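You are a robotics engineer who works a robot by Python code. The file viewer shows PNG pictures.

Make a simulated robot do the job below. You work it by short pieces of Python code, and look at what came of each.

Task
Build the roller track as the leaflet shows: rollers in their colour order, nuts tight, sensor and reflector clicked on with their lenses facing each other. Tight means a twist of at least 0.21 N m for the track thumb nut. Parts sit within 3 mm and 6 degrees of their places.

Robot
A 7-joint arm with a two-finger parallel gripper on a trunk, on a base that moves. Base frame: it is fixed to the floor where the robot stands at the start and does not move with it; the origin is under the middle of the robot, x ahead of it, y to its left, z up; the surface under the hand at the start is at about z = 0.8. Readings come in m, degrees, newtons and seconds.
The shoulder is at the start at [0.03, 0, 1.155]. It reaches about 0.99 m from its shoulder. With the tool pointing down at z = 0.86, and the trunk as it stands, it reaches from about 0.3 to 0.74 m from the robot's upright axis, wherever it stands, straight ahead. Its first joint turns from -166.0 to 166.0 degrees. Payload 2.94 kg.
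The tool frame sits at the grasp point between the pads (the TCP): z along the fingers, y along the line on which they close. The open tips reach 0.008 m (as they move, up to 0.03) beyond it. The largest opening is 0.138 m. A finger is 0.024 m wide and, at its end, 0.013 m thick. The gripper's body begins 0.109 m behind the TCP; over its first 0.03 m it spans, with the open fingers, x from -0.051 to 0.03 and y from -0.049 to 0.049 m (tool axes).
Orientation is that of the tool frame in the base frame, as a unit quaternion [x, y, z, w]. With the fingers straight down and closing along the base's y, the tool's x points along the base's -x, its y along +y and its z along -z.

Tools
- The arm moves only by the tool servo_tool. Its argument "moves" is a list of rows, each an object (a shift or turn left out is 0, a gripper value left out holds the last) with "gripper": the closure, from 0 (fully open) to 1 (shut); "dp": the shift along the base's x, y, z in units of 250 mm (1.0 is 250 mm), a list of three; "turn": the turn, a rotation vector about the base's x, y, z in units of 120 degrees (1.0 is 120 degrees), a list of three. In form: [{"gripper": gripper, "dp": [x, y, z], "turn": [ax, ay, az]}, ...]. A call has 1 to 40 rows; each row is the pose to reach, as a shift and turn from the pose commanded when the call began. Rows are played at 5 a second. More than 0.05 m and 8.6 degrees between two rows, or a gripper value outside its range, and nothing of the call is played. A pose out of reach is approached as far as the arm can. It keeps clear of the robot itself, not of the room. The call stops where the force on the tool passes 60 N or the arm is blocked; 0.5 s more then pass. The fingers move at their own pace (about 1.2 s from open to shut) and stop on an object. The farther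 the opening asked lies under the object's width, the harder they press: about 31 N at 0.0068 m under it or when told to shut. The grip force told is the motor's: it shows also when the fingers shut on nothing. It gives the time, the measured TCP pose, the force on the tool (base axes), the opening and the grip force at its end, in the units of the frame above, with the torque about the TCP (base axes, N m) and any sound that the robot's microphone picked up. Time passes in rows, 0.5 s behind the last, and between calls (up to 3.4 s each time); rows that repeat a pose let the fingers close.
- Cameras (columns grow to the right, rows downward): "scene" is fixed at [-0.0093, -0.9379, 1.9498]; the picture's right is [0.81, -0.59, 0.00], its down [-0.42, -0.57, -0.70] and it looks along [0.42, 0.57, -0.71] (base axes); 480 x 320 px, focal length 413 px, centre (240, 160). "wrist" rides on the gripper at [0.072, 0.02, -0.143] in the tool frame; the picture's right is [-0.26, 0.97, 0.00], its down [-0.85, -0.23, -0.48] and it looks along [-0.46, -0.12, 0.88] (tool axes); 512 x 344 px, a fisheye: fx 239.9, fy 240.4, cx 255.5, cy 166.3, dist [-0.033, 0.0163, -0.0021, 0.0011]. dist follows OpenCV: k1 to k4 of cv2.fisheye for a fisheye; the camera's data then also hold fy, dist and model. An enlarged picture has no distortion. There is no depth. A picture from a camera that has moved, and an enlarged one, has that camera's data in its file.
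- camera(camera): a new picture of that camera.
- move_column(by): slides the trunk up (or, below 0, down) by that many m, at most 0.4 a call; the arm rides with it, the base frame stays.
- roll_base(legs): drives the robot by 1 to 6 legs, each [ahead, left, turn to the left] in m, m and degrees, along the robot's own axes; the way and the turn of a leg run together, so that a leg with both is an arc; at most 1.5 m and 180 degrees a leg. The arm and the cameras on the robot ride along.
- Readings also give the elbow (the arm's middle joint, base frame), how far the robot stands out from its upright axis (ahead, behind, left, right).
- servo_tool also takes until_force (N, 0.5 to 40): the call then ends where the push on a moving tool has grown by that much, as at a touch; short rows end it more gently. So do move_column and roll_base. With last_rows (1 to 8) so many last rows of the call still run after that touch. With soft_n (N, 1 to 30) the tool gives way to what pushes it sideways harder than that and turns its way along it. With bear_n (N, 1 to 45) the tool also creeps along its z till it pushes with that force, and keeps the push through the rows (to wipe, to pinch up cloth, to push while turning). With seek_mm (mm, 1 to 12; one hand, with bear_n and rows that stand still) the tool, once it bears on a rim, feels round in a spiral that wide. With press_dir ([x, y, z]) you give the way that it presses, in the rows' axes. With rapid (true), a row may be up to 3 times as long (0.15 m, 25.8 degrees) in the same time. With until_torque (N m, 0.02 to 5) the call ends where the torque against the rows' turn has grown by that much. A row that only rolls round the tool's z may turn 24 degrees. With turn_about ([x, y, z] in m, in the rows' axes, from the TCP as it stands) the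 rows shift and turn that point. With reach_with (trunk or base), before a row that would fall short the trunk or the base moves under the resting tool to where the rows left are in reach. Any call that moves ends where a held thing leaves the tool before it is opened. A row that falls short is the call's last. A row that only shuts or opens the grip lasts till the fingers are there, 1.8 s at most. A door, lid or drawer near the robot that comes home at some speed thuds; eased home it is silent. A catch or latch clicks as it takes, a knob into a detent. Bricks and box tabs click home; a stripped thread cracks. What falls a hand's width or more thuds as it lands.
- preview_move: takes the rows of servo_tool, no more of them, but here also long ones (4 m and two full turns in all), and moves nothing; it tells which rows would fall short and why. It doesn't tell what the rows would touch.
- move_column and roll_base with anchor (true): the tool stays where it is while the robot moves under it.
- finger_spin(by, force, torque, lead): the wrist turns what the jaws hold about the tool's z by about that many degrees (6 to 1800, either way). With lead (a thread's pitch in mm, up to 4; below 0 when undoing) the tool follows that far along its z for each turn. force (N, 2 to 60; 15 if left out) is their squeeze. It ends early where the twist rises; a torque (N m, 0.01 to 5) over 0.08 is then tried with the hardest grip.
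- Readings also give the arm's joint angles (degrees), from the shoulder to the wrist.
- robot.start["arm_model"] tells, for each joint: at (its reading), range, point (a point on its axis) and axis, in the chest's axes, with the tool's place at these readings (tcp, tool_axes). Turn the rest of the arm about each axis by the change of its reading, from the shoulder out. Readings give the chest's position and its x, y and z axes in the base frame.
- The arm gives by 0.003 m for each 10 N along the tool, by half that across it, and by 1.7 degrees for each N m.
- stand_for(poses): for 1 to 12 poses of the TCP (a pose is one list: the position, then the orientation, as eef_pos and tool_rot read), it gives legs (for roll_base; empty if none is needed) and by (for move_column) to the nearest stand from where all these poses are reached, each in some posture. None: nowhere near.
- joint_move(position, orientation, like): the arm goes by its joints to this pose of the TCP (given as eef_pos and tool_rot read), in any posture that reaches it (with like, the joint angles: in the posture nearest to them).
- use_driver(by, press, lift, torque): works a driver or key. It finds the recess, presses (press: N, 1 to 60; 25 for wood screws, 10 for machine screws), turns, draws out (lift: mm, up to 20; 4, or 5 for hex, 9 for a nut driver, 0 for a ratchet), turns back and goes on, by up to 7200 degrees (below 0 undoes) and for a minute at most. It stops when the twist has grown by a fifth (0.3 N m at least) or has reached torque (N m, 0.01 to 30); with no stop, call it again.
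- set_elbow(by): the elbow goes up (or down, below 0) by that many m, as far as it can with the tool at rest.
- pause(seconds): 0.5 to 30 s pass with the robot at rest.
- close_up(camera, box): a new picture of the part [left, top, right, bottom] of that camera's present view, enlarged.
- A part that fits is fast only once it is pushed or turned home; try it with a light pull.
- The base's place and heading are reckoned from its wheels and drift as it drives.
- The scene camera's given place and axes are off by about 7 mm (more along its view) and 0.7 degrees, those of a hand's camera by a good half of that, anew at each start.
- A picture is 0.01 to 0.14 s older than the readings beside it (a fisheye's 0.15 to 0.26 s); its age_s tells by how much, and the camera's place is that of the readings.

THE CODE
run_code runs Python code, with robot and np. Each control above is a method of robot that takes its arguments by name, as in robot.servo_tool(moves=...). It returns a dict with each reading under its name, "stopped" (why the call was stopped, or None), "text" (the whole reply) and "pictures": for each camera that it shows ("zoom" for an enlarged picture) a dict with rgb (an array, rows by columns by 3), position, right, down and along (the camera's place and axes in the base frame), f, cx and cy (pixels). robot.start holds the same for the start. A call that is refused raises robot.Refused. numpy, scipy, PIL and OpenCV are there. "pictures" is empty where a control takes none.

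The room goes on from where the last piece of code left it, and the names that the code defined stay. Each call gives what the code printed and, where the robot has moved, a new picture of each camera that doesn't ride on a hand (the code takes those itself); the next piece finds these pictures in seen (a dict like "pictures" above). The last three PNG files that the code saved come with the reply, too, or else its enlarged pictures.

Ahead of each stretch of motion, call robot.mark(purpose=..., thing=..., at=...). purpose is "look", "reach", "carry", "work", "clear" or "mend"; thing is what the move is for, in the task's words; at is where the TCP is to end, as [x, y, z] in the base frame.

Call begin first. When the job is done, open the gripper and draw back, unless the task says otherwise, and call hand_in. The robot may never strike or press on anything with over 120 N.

Request:
begin()

```text
The code runs in /workdir/runs/start0.
clock: 0.0
eef_pos: [0.4139, 0.1733, 1.1252]
tool_rot: [0.0, 1.0, -0.001, -0.001]
ft_force: [0.1, 0.5, -0.1]
moment: [-0.04, 0.01, -0.02]
finger_gap: 0.1383
grasp_force: 0.1
joint angles: [-1.7, 9.0, 25.1, 105.3, -4.2, 66.6, 28.1]
elbow: [0.1173, 0.0139, 1.5051]
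trunk travel left (down, up): [-0.375, 0.079]
robot x, y, heading: [0.0007, -0.0006, -0.4]
stands out: [0.464, 0.283, 0.283, 0.283]
chest position: [0.0004, 0.0002, 1.1565]
chest axes: [[1.0, 0.0, 0.0], [0.0, 1.0, 0.0], [0.0, 0.0, 1.0]]
at 0 s; pictures: scene
```

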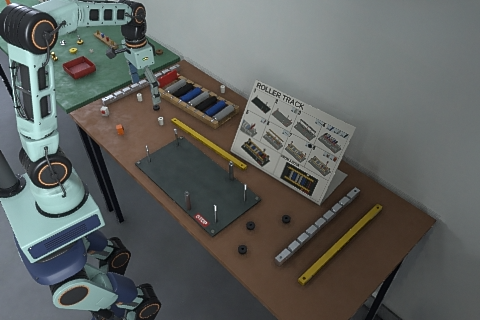

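```python
print(robot.start.keys())
print(robot.start['text'])
print(robot.start['arm_model'])
from PIL import Image
def save(p,name,scale=1):
    im=Image.fromarray(p['rgb'])
    if scale!=1: im=im.resize((int(im.width*scale),int(im.height*scale)),Image.LANCZOS)
    im.save(name)
r=robot.close_up(camera='scene',box=[225,70,365,215])
print(r['text']); print({k:v for k,v in r['pictures']['zoom'].items() if k!='rgb'}, r['pictures']['zoom']['rgb'].shape)
save(r['pictures']['zoom'],'a.png')
r=robot.camera(camera='wrist')
print({k:v for k,v in r['pictures']['wrist'].items() if k!='rgb'})
save(r['pictures']['wrist'],'b.png',2)
r=robot.camera(camera='scene')
save(r['pictures']['scene'],'c.png',3)
```

```text
dict_keys(['stopped', 'text', 'clock', 'eef_pos', 'tool_rot', 'ft_force', 'moment', 'finger_gap', 'grasp_force', 'joint angles', 'elbow', 'trunk travel left (down, up)', 'robot x, y, heading', 'stands out', 'chest position', 'chest axes', 'pictures', 'arm_model'])
clock: 0.0
eef_pos: [0.4139, 0.1733, 1.1252]
tool_rot: [0.0, 1.0, -0.001, -0.001]
ft_force: [0.1, 0.5, -0.1]
moment: [-0.04, 0.01, -0.02]
finger_gap: 0.1383
grasp_force: 0.1
joint angles: [-1.7, 9.0, 25.1, 105.3, -4.2, 66.6, 28.1]
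elbow: [0.1173, 0.0139, 1.5051]
trunk travel left (down, up): [-0.375, 0.079]
robot x, y, heading: [0.0007, -0.0006, -0.4]
stands out: [0.464, 0.283, 0.283, 0.283]
chest position: [0.0004, 0.0002, 1.1565]
chest axes: [[1.0, 0.0, 0.0], [0.0, 1.0, 0.0], [0.0, 0.0, 1.0]]
{'at': [-1.65, 9.04, 25.06, 105.27, -4.15, 66.58, 28.09], 'range': [[-164.0, 164.0], [-84.0, 118.0], [-147.0, 147.0], [2.0, 147.0], [-164.0, 164.0], [-115.0, 115.0], [-172.0, 172.0]], 'point': [[0.03, 0.0, -0.14], [0.03, 0.0, 0.0], [0.047, 0.0005, 0.1067], [0.1167, 0.017, 0.3507], [0.2205, 0.0696, 0.3375], [0.4132, 0.1724, 0.2429], [0.4132, 0.1724, 0.1729]], 'axis': [[0.0, 0.0, -1.0], [-0.0288, 0.9996, 0.0], [0.157, 0.0045, 0.9876], [-0.4442, 0.8934, 0.0665], [0.8096, 0.4321, -0.3973], [-0.4708, 0.8822, 0.0], [0.0001, 0.0001, -1.0]], 'slides': [False, False, False, False, False, False, False], 'tcp': [0.4132, 0.1725, -0.0291], 'tool_axes': [[-1.0, 0.0, -0.0001], [0.0, 1.0, 0.0001], [0.0001, 0.0001, -1.0]]}
2.21 times; it has an f, cx and cy of its own
{'position': array([-0.0093, -0.9379,  1.9498]), 'right': array([ 0.8055, -0.5926,  0.    ]), 'down': array([-0.4212, -0.5726, -0.7034]), 'along': array([ 0.4168,  0.5666, -0.7108]), 'f': 910.8, 'cx': 118.6, 'cy': 198.6, 'age_s': 0.018} (320, 480, 3)
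{'position': array([0.3408, 0.1931, 1.2682]), 'right': array([0.2598, 0.9657, 0.0012]), 'down': array([ 0.8491, -0.229 ,  0.4761]), 'along': array([ 0.46  , -0.1227, -0.8793]), 'f': 239.9, 'cx': 255.5, 'cy': 166.3, 'fy': 240.4, 'dist': array([-0.033 ,  0.0163, -0.0021,  0.0011]), 'model': 'fisheye', 'age_s': 0.189}
at 0 s; pictures: a.png, b.png, c.png
```

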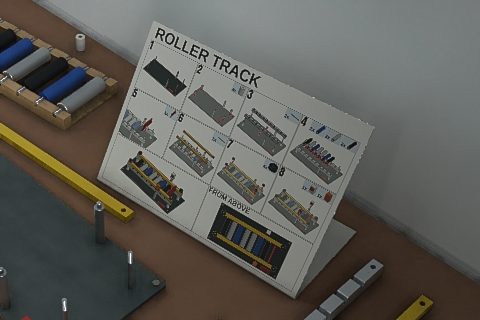

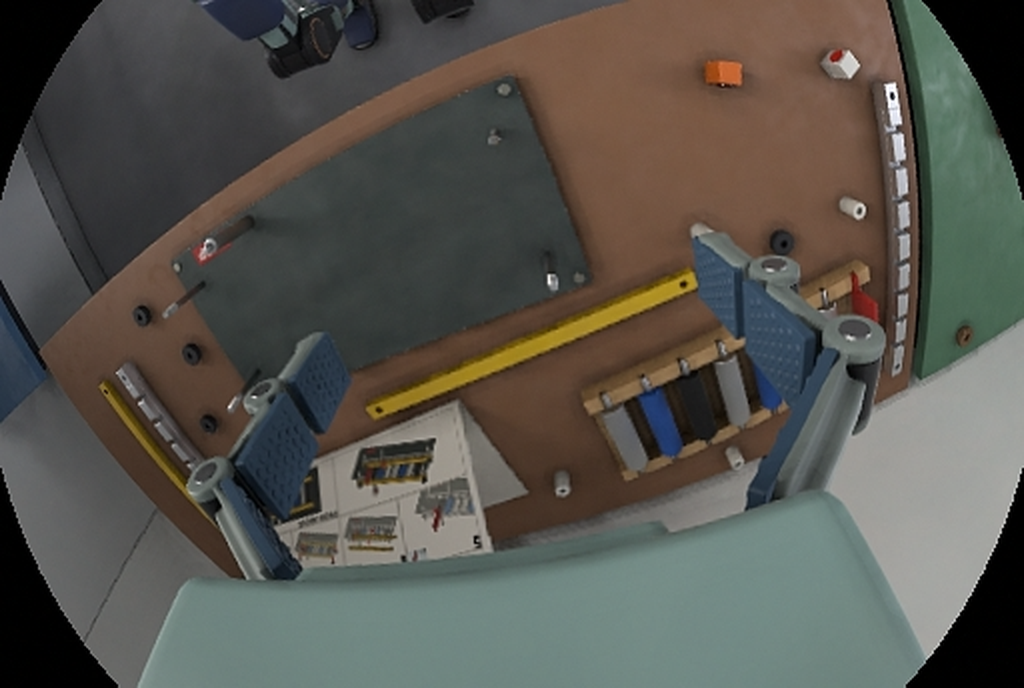

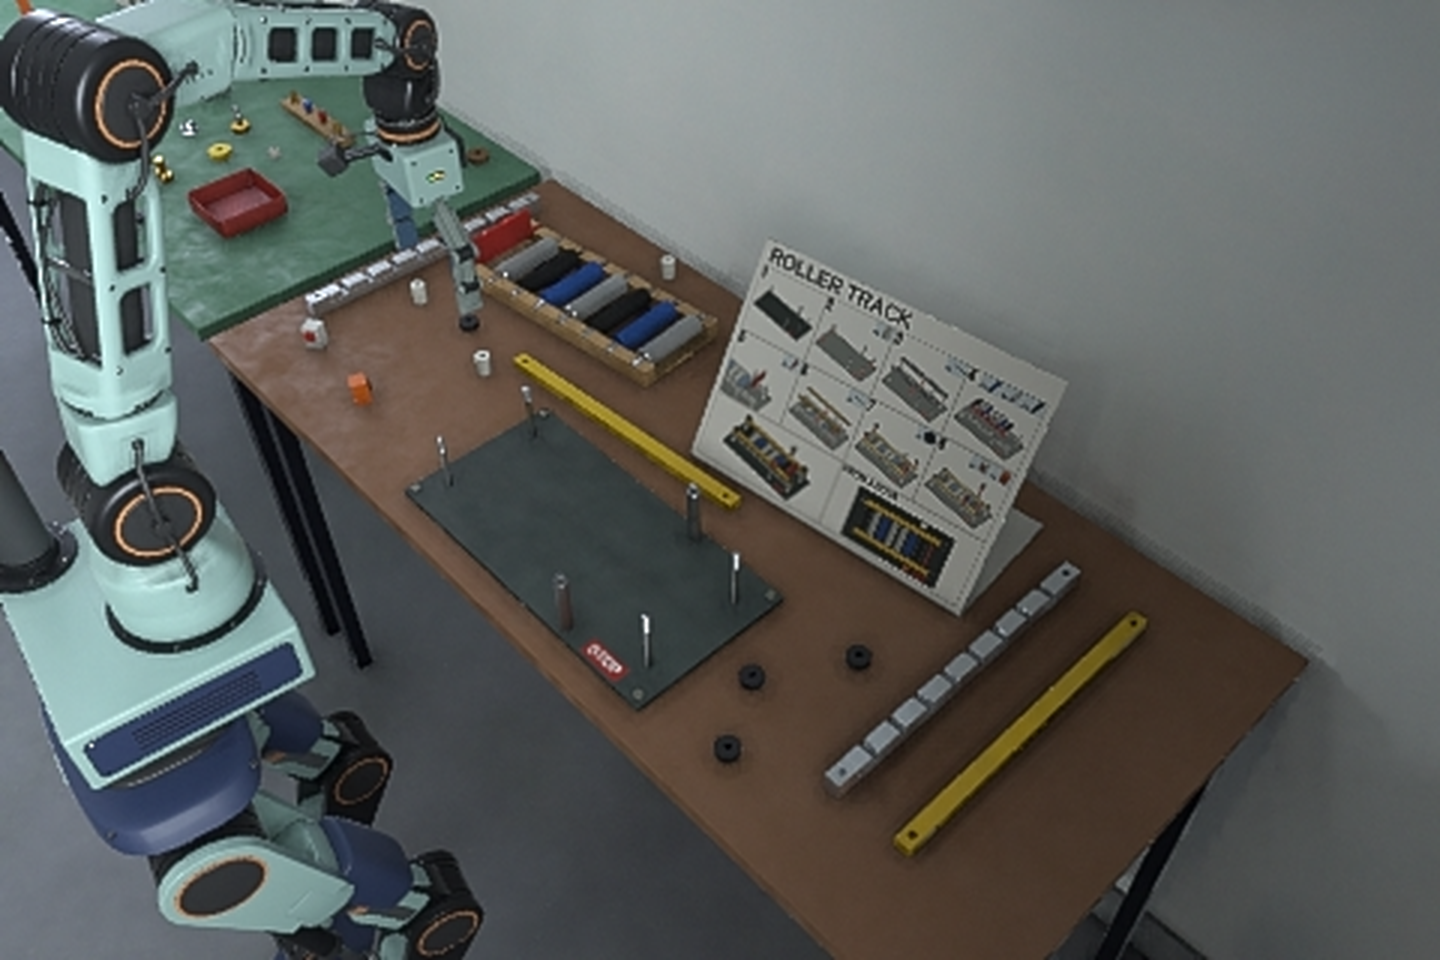

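```python
def zoom(cam,box,name=None,scale=2):
    r=robot.close_up(camera=cam,box=list(box))
    p=r['pictures']['zoom']
    if name: save(p,name,scale)
    return p
zoom('scene',[240,78,320,131],'a.png',3)
zoom('scene',[280,100,360,153],'b.png',3)
zoom('scene',[232,112,312,165],'c.png',3)
```

```text
at 0 s; pictures: a.png, b.png, c.png
```

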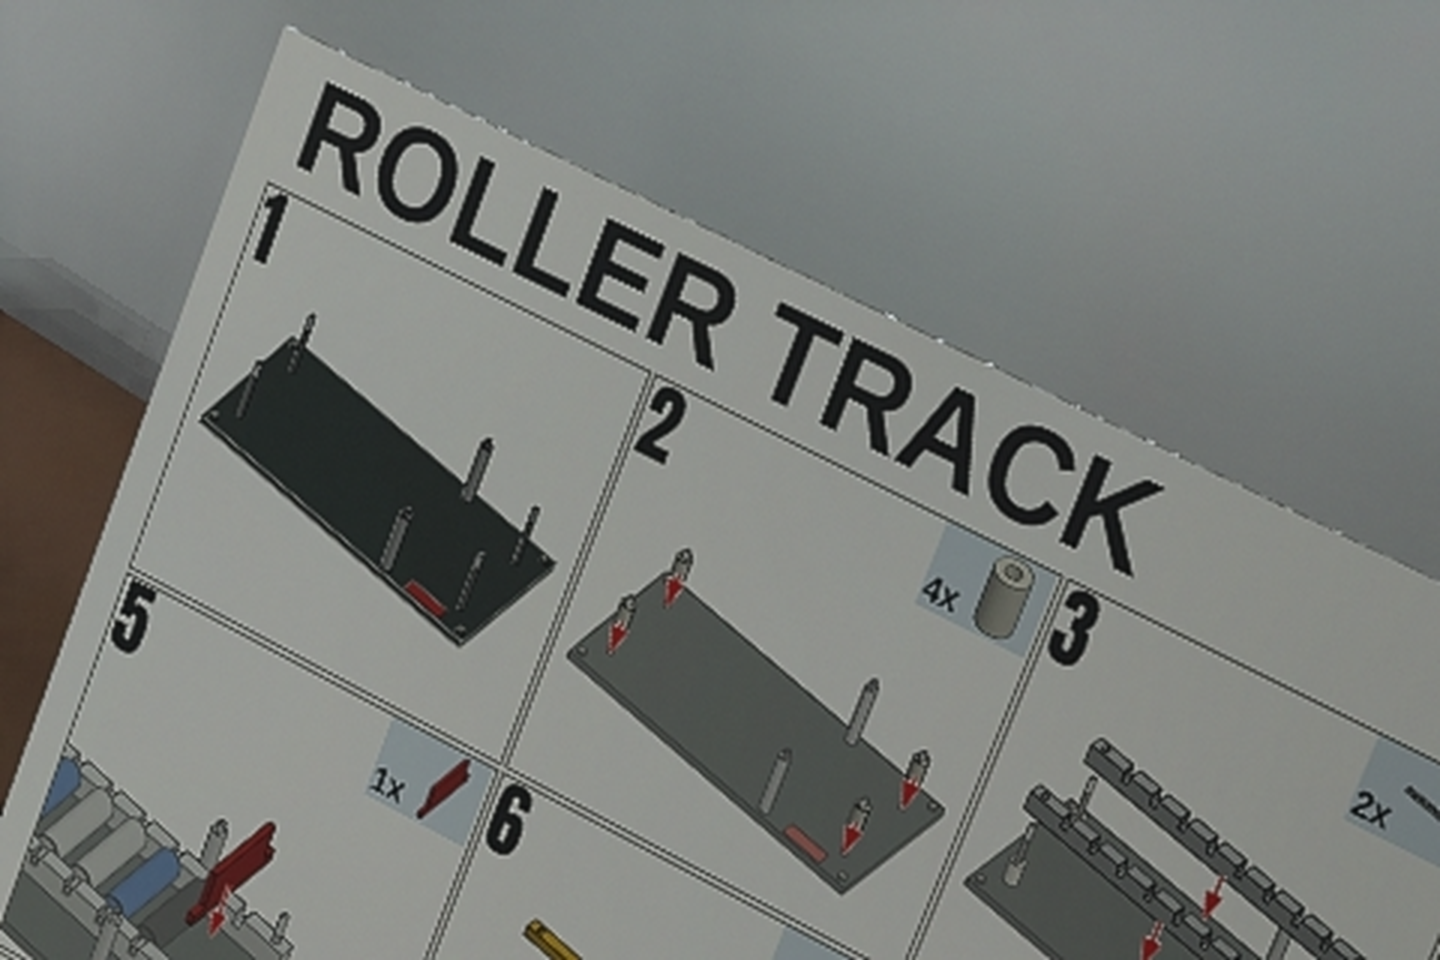

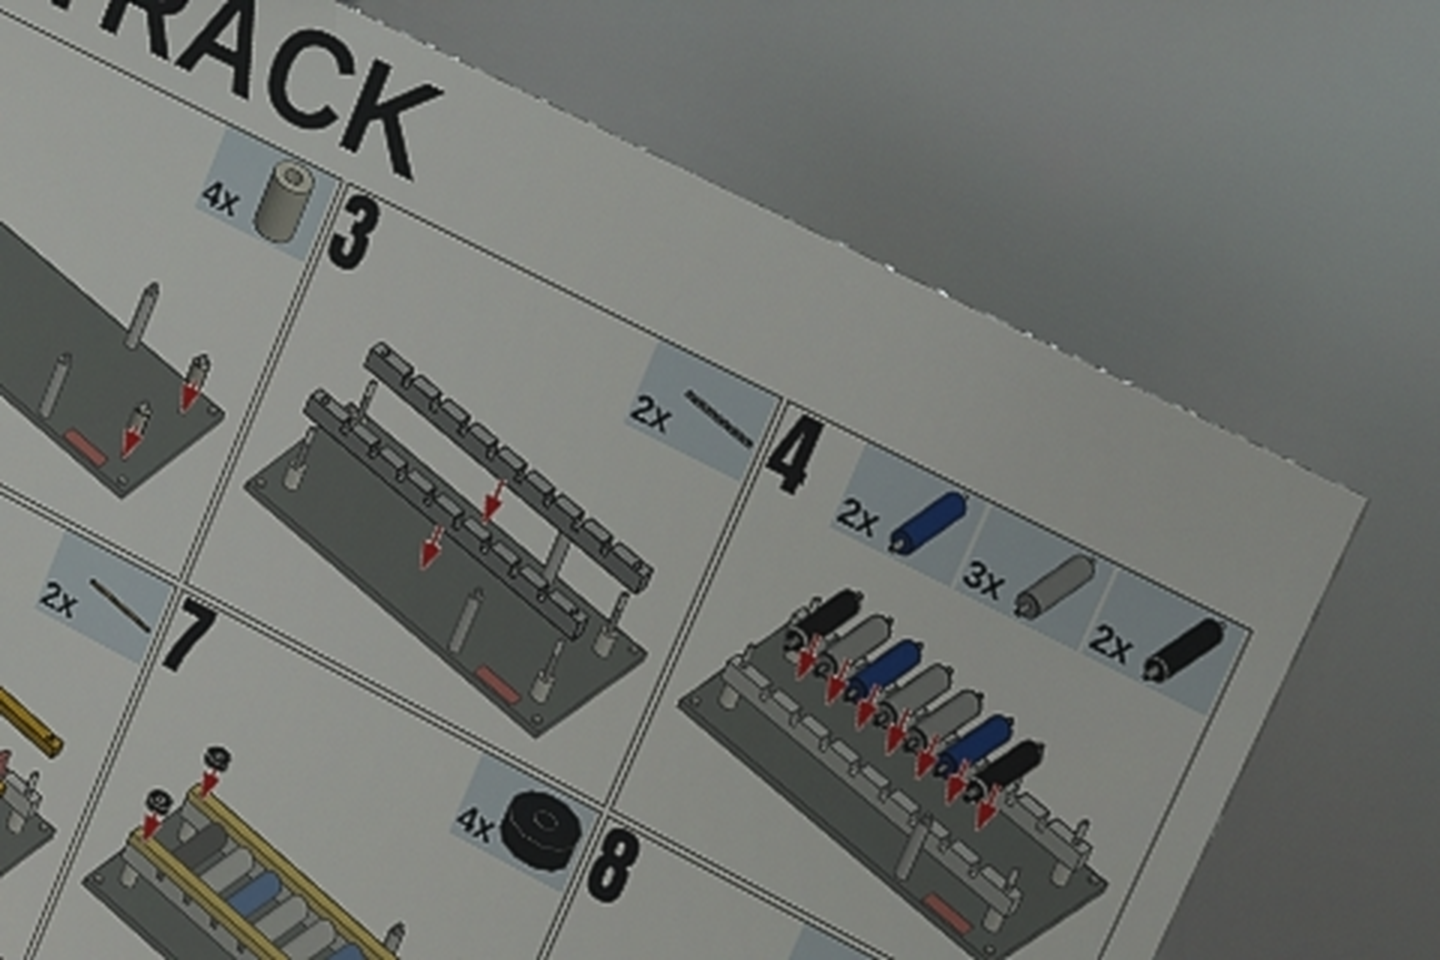

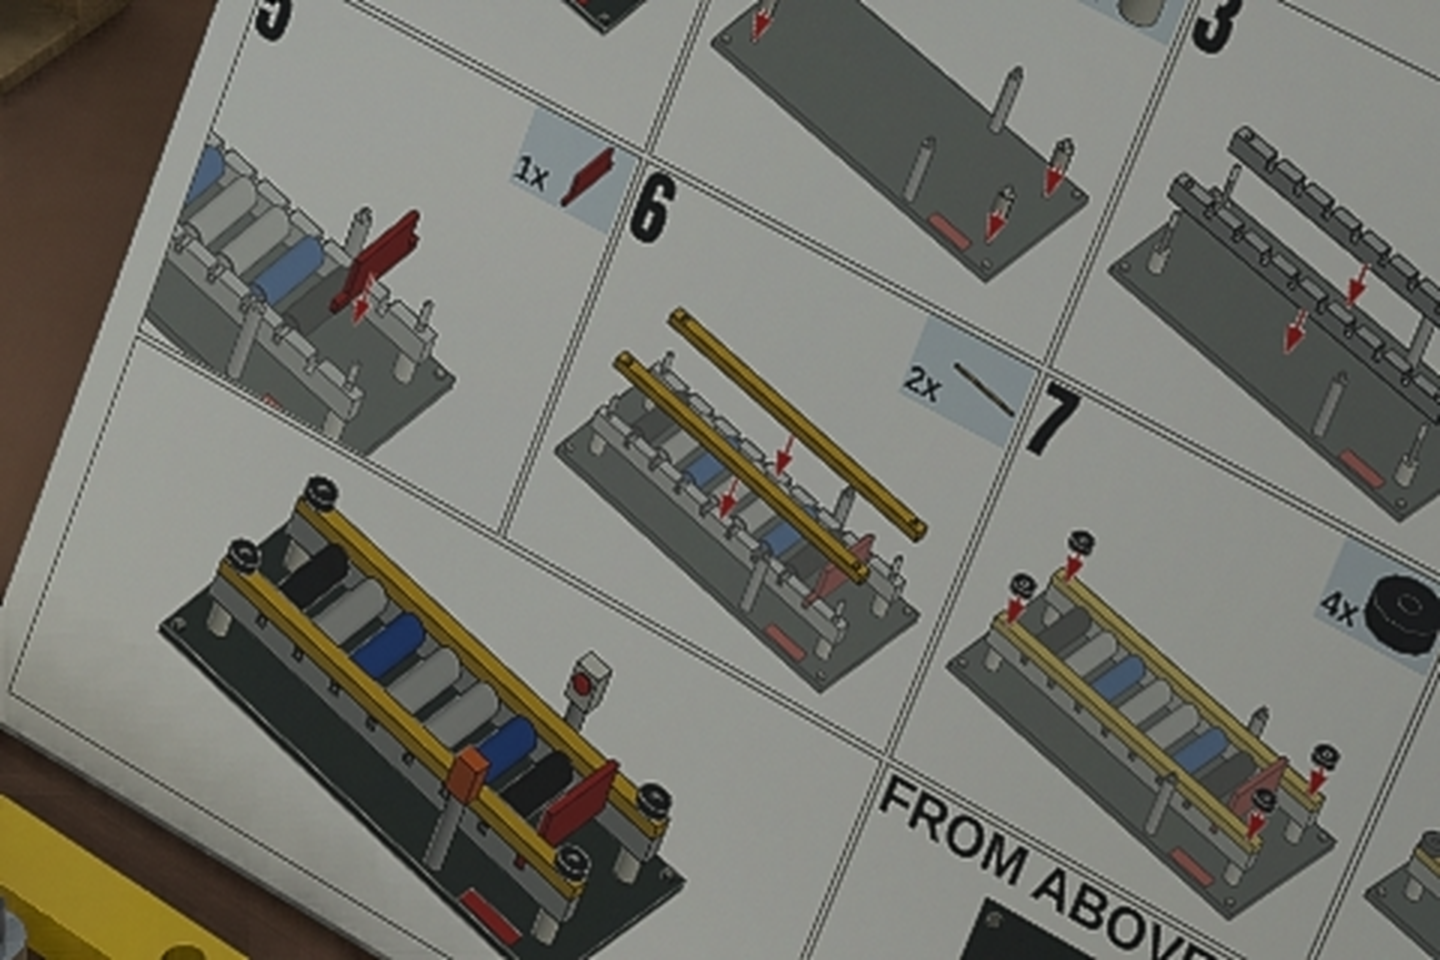

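```python
zoom('scene',[272,130,352,183],'a.png',3)
zoom('scene',[265,152,345,205],'b.png',3)
zoom('scene',[225,128,305,181],'c.png',3)
```

```text
at 0 s; pictures: a.png, b.png, c.png
```

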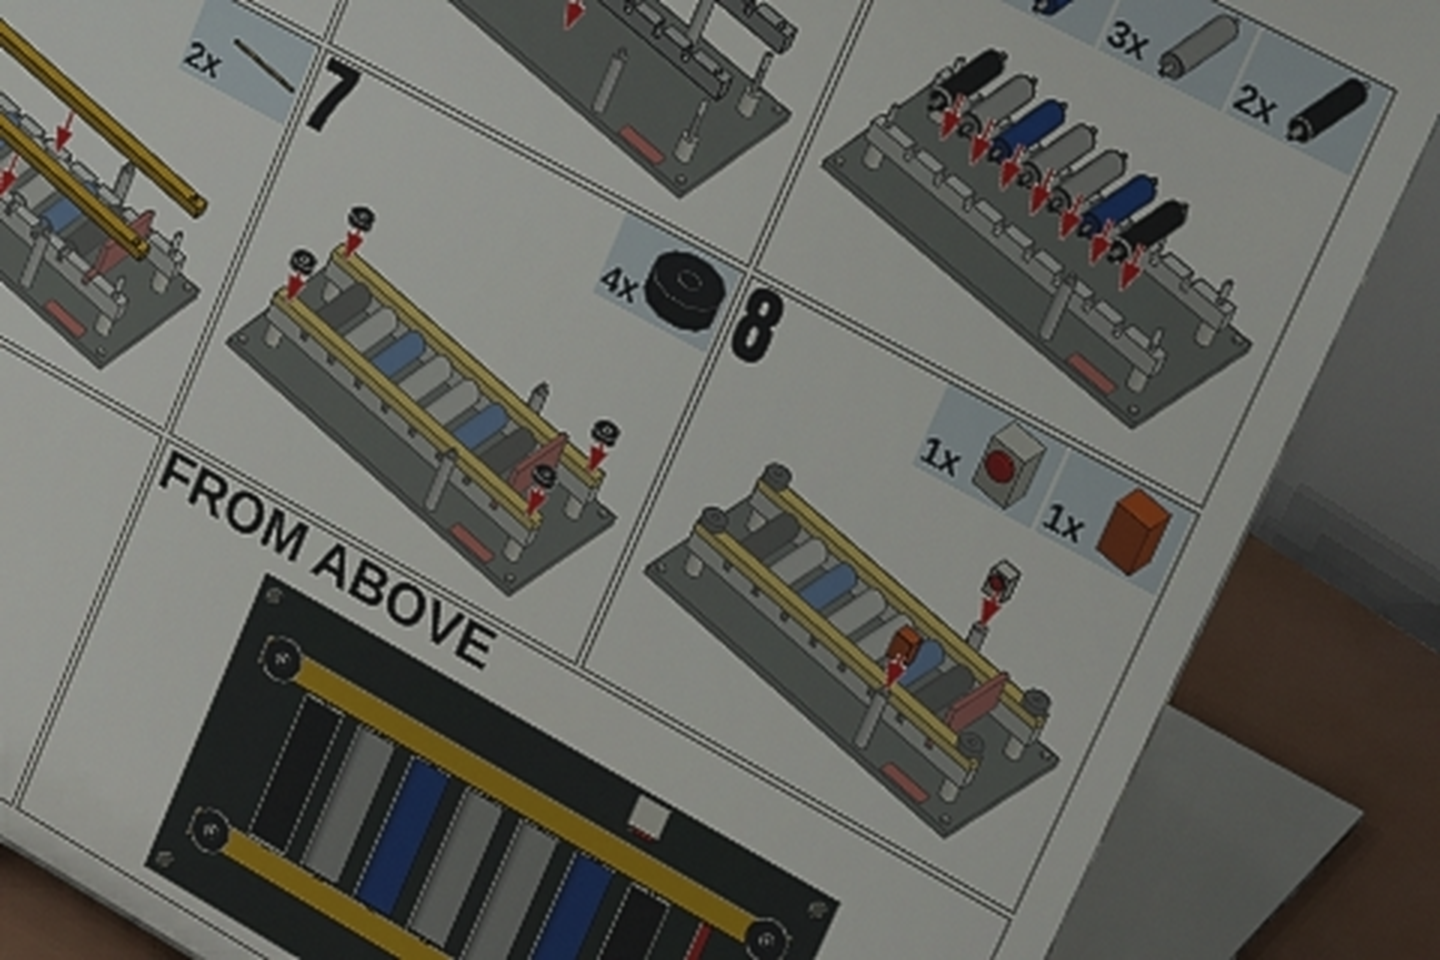

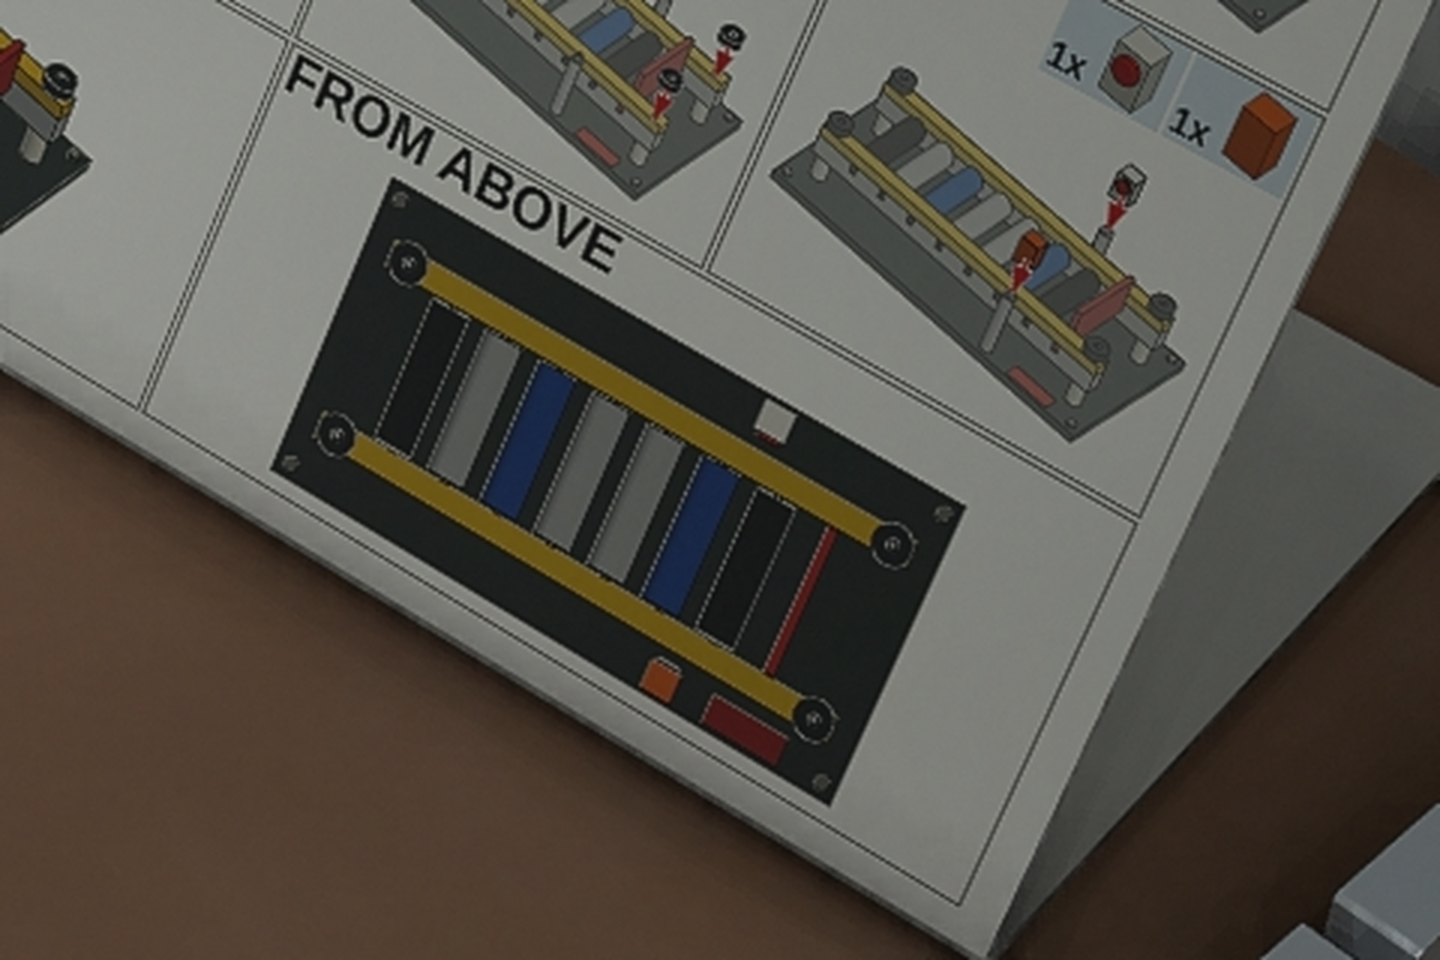

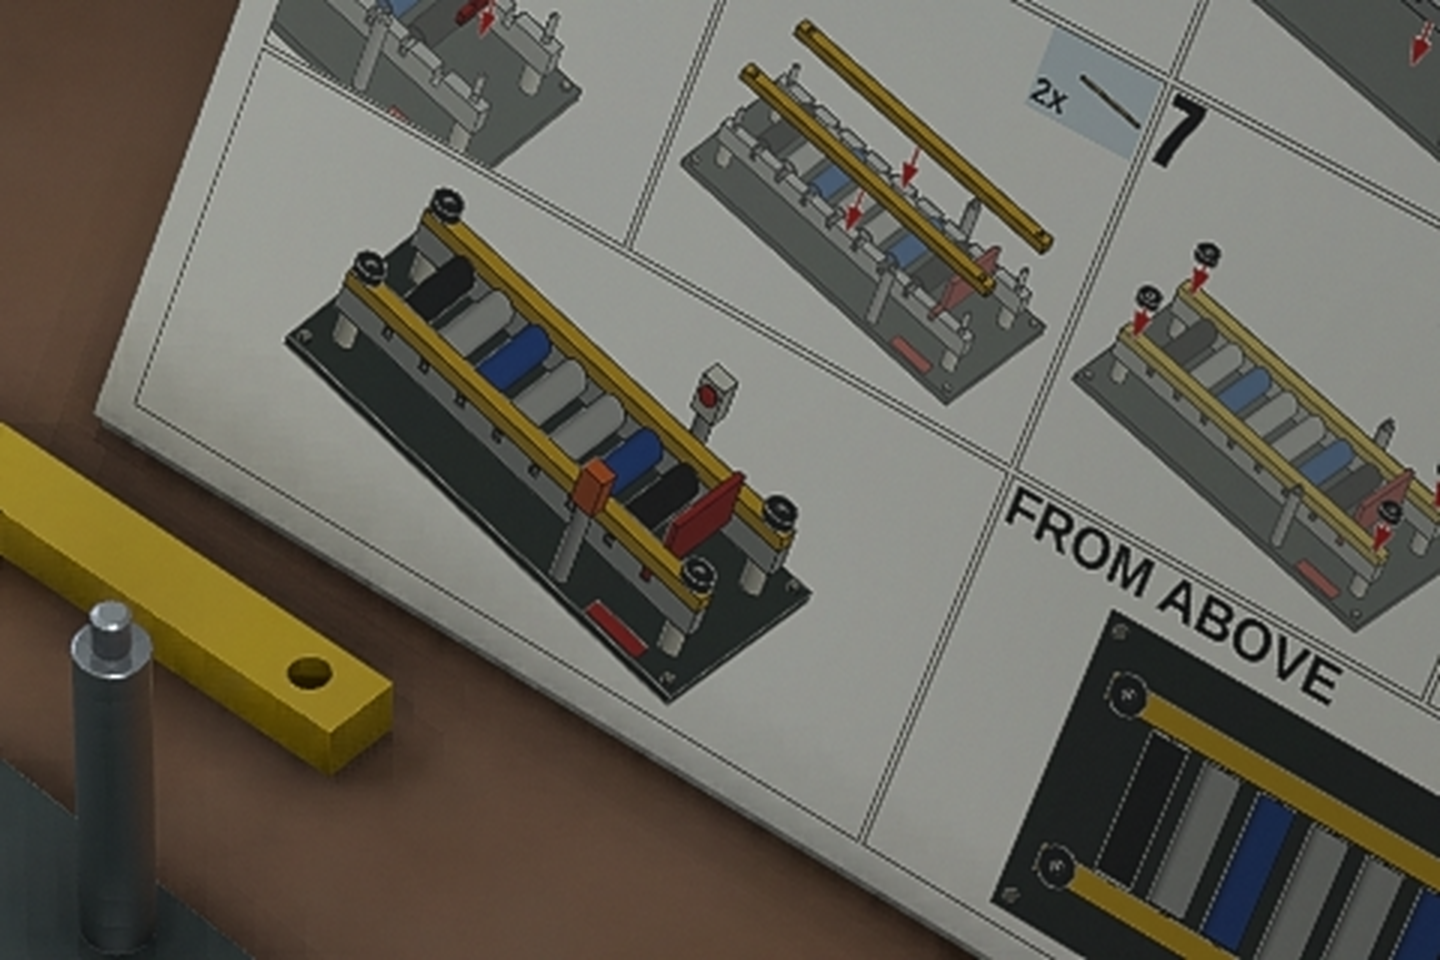

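```python
Z={}
Z['a']=zoom('scene',[90,85,170,138],'a.png',3)
Z['b']=zoom('scene',[145,60,225,113],'b.png',3)
Z['c']=zoom('scene',[170,80,250,133],'c.png',3)
```

```text
at 0 s; pictures: a.png, b.png, c.png
```

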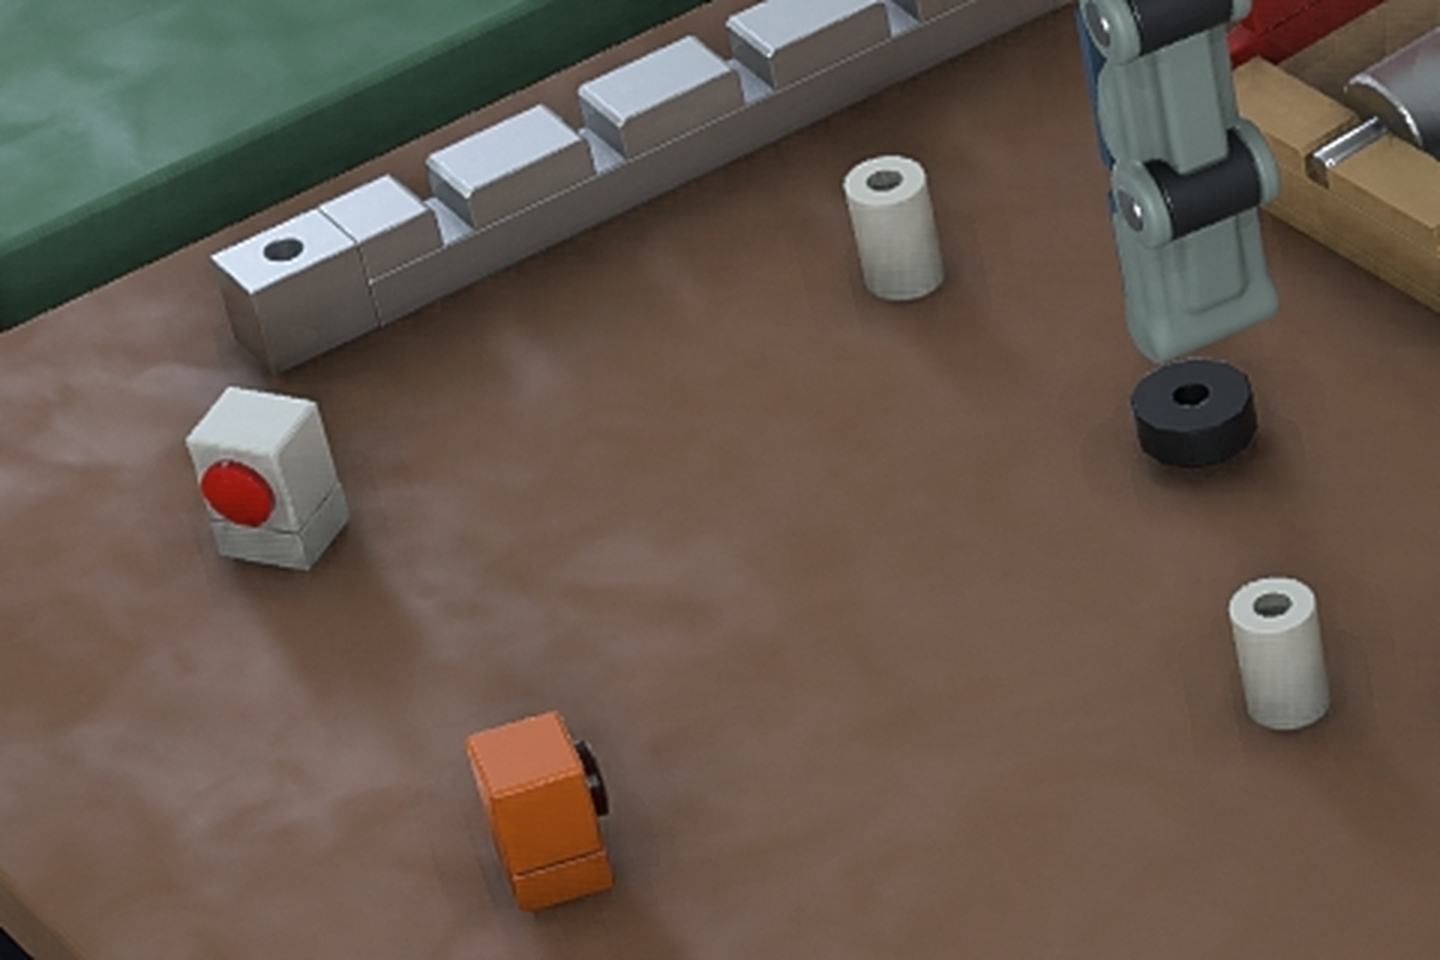

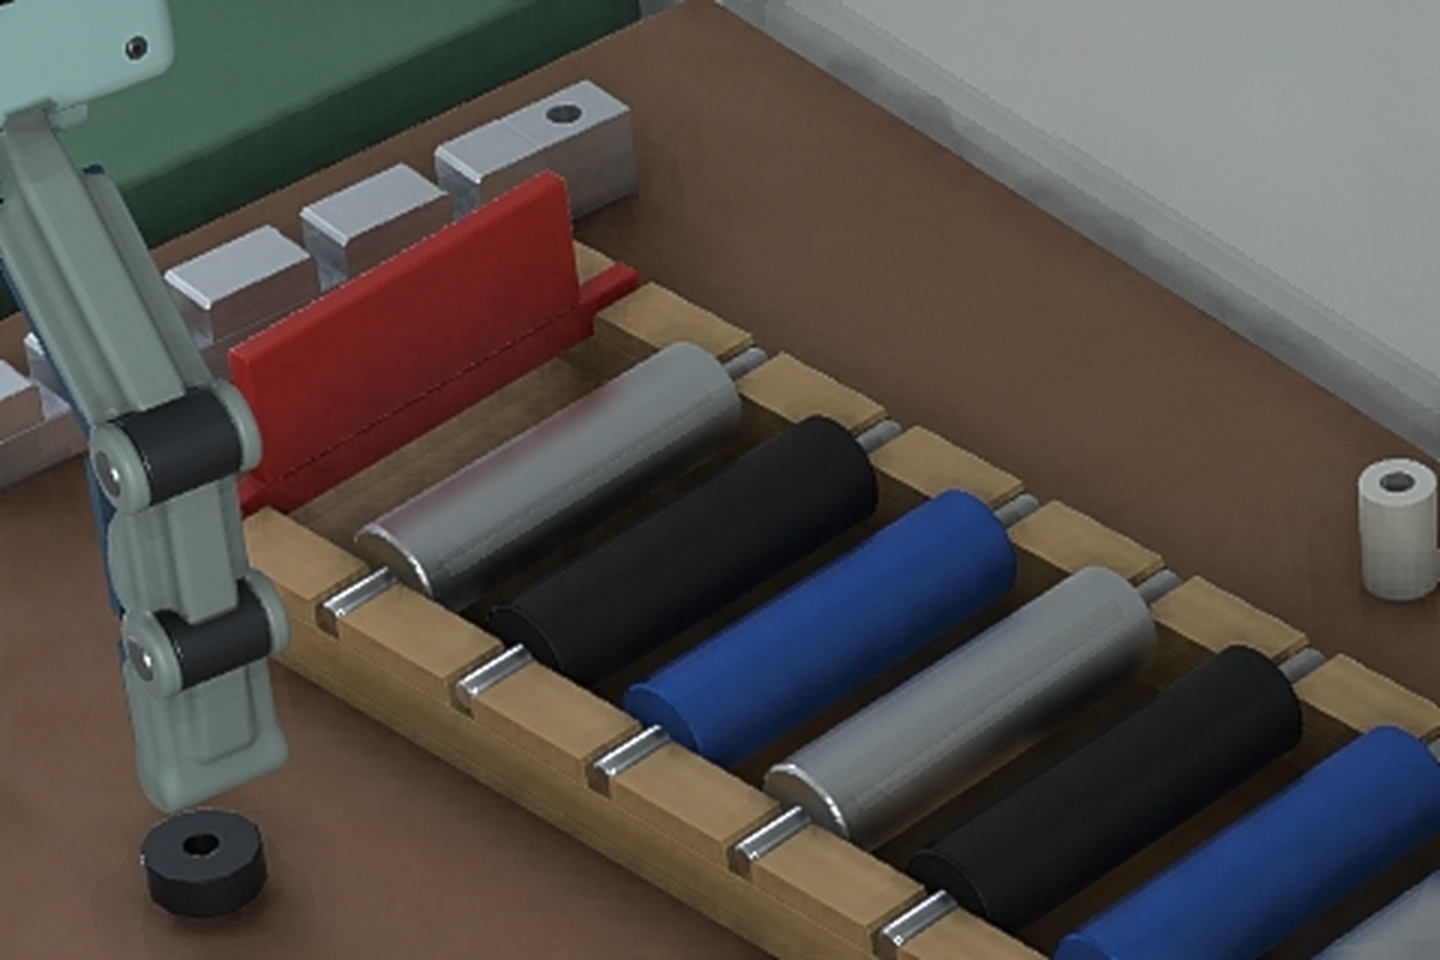

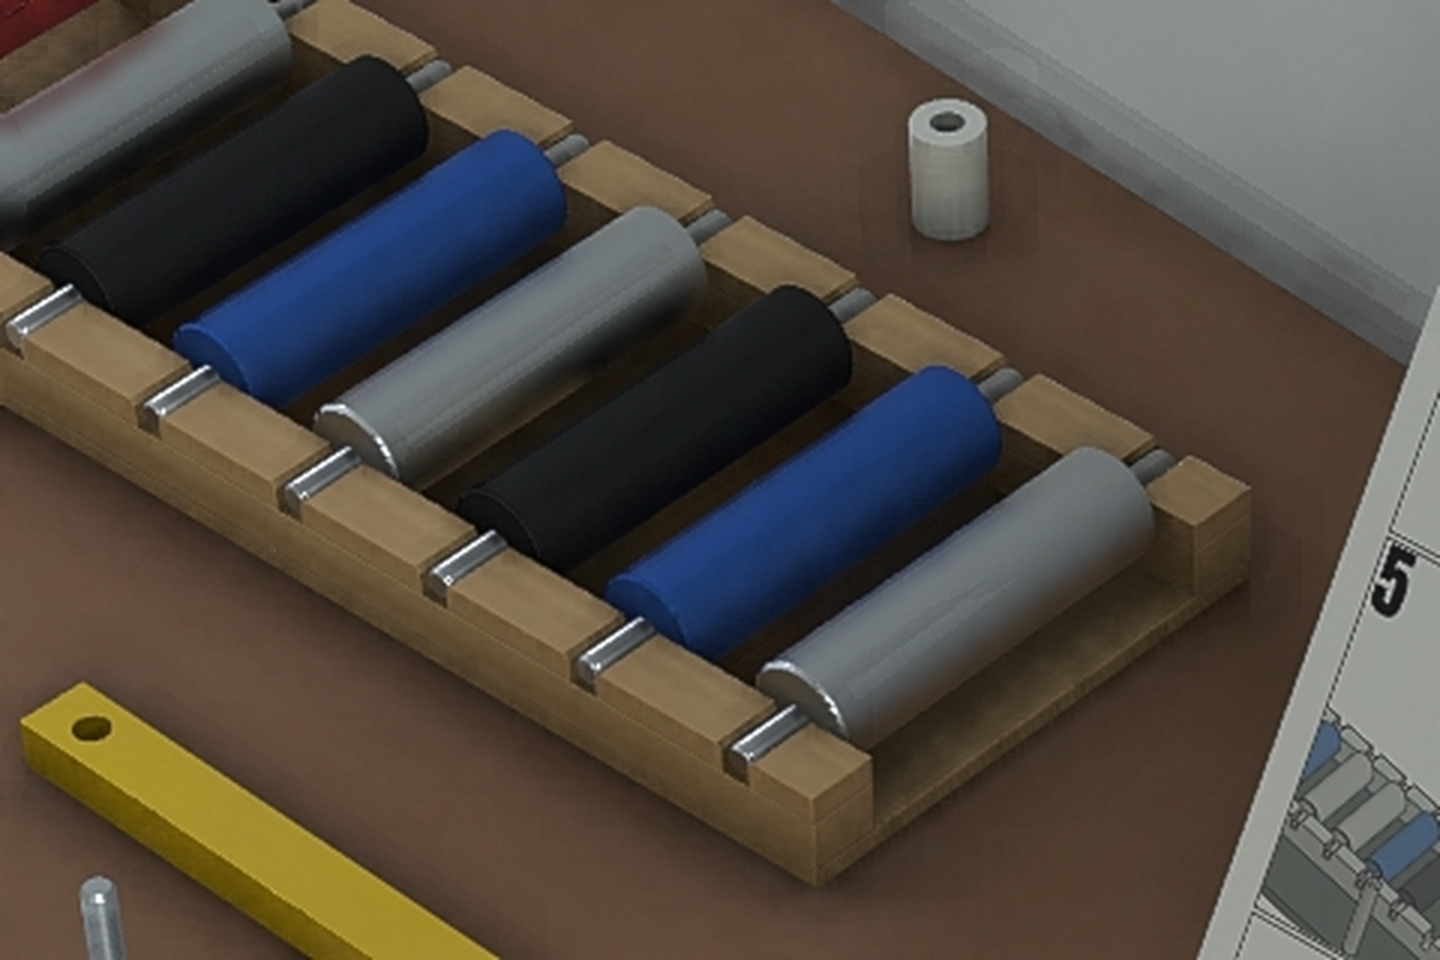

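```python
Z['d']=zoom('scene',[125,115,205,168],'a.png',3)
Z['e']=zoom('scene',[170,185,250,238],'b.png',3)
Z['f']=zoom('scene',[205,155,285,208],'c.png',3)
```

```text
at 0 s; pictures: a.png, b.png, c.png
```

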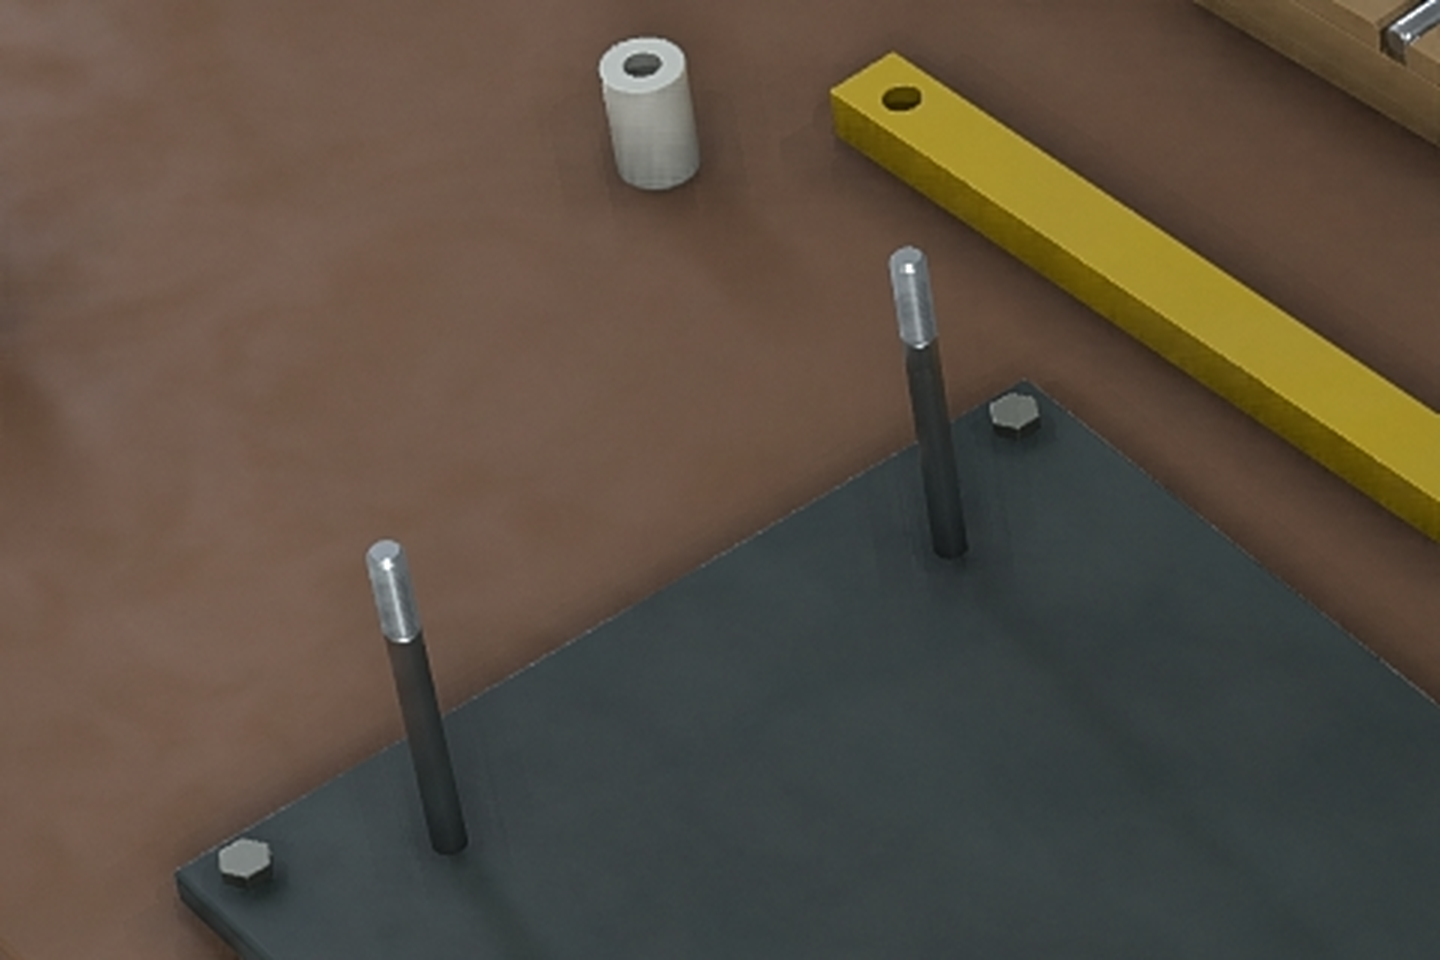

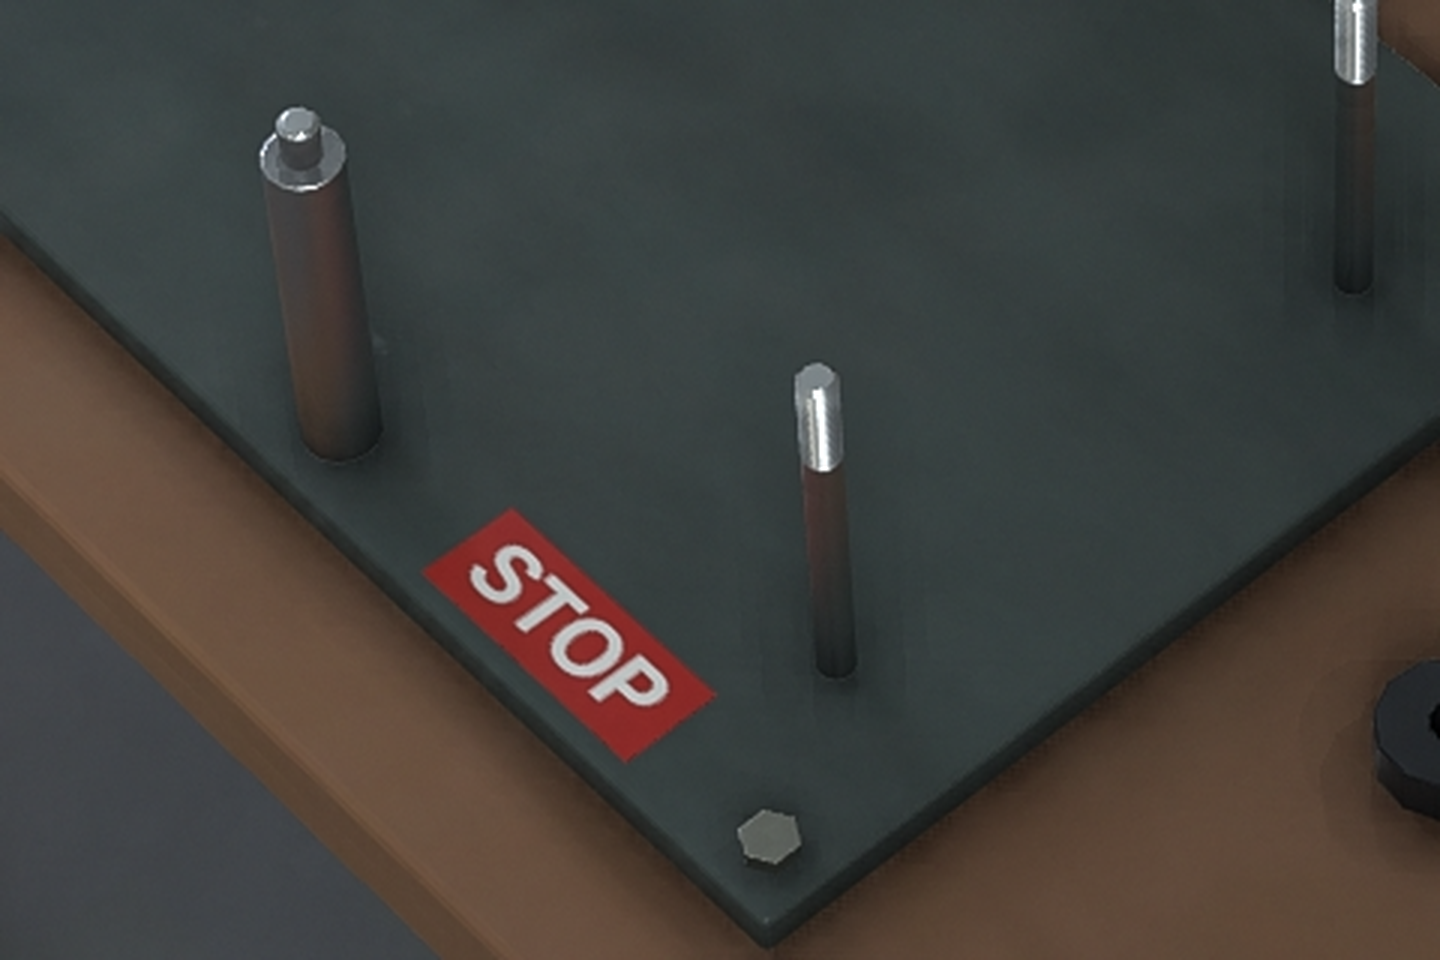

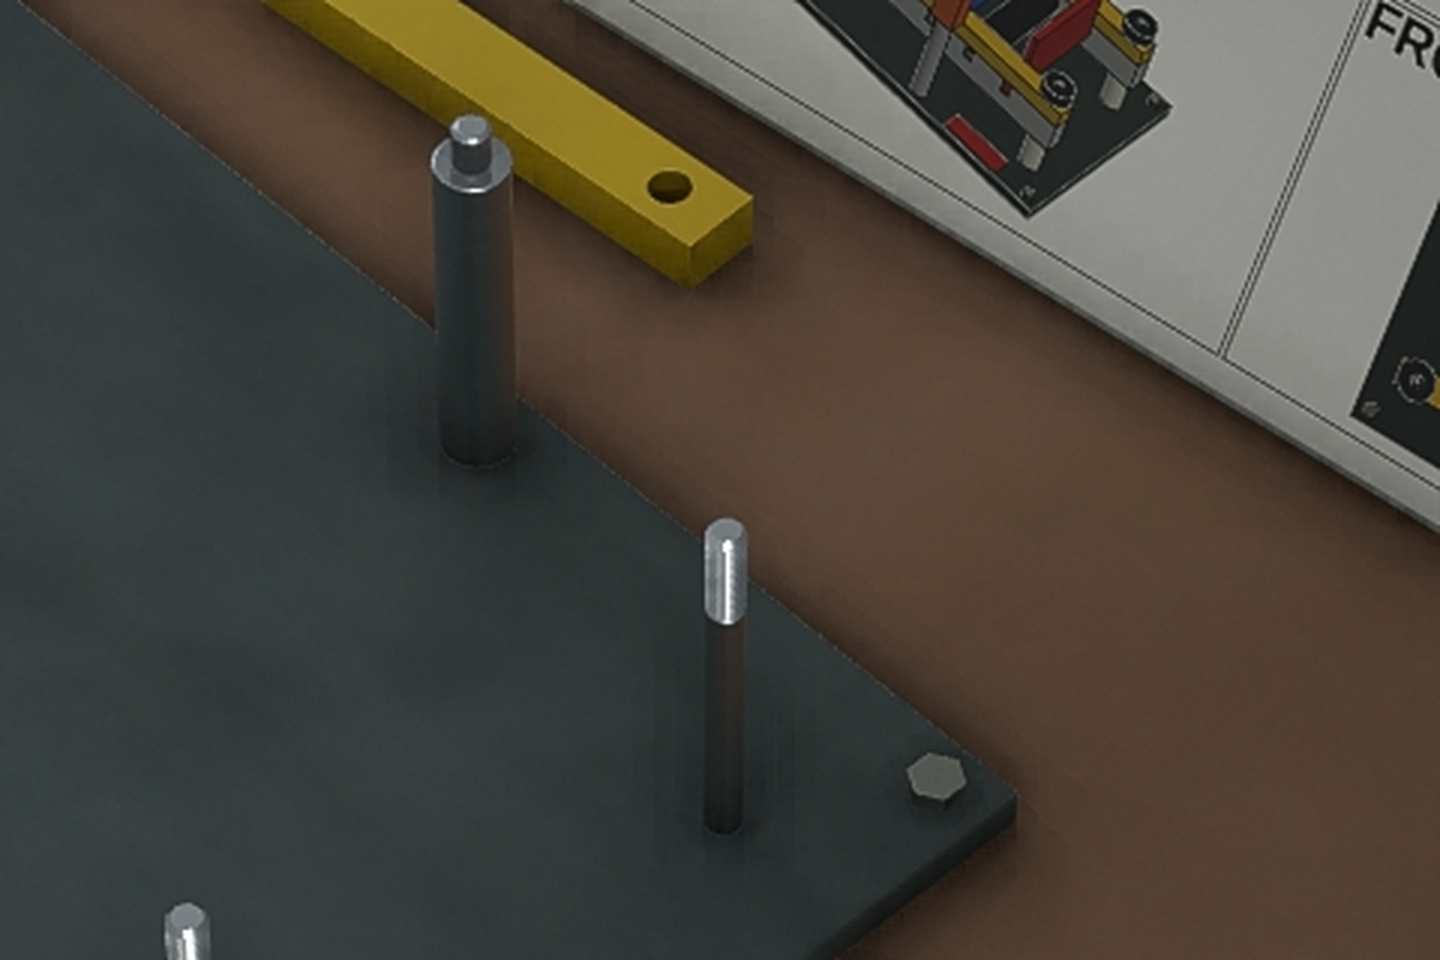

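```python
Z['g']=zoom('scene',[225,208,305,261],'a.png',3)
Z['h']=zoom('scene',[262,236,342,289],'b.png',3)
Z['i']=zoom('scene',[310,180,390,233],'c.png',3)
```

```text
at 0 s; pictures: a.png, b.png, c.png
```

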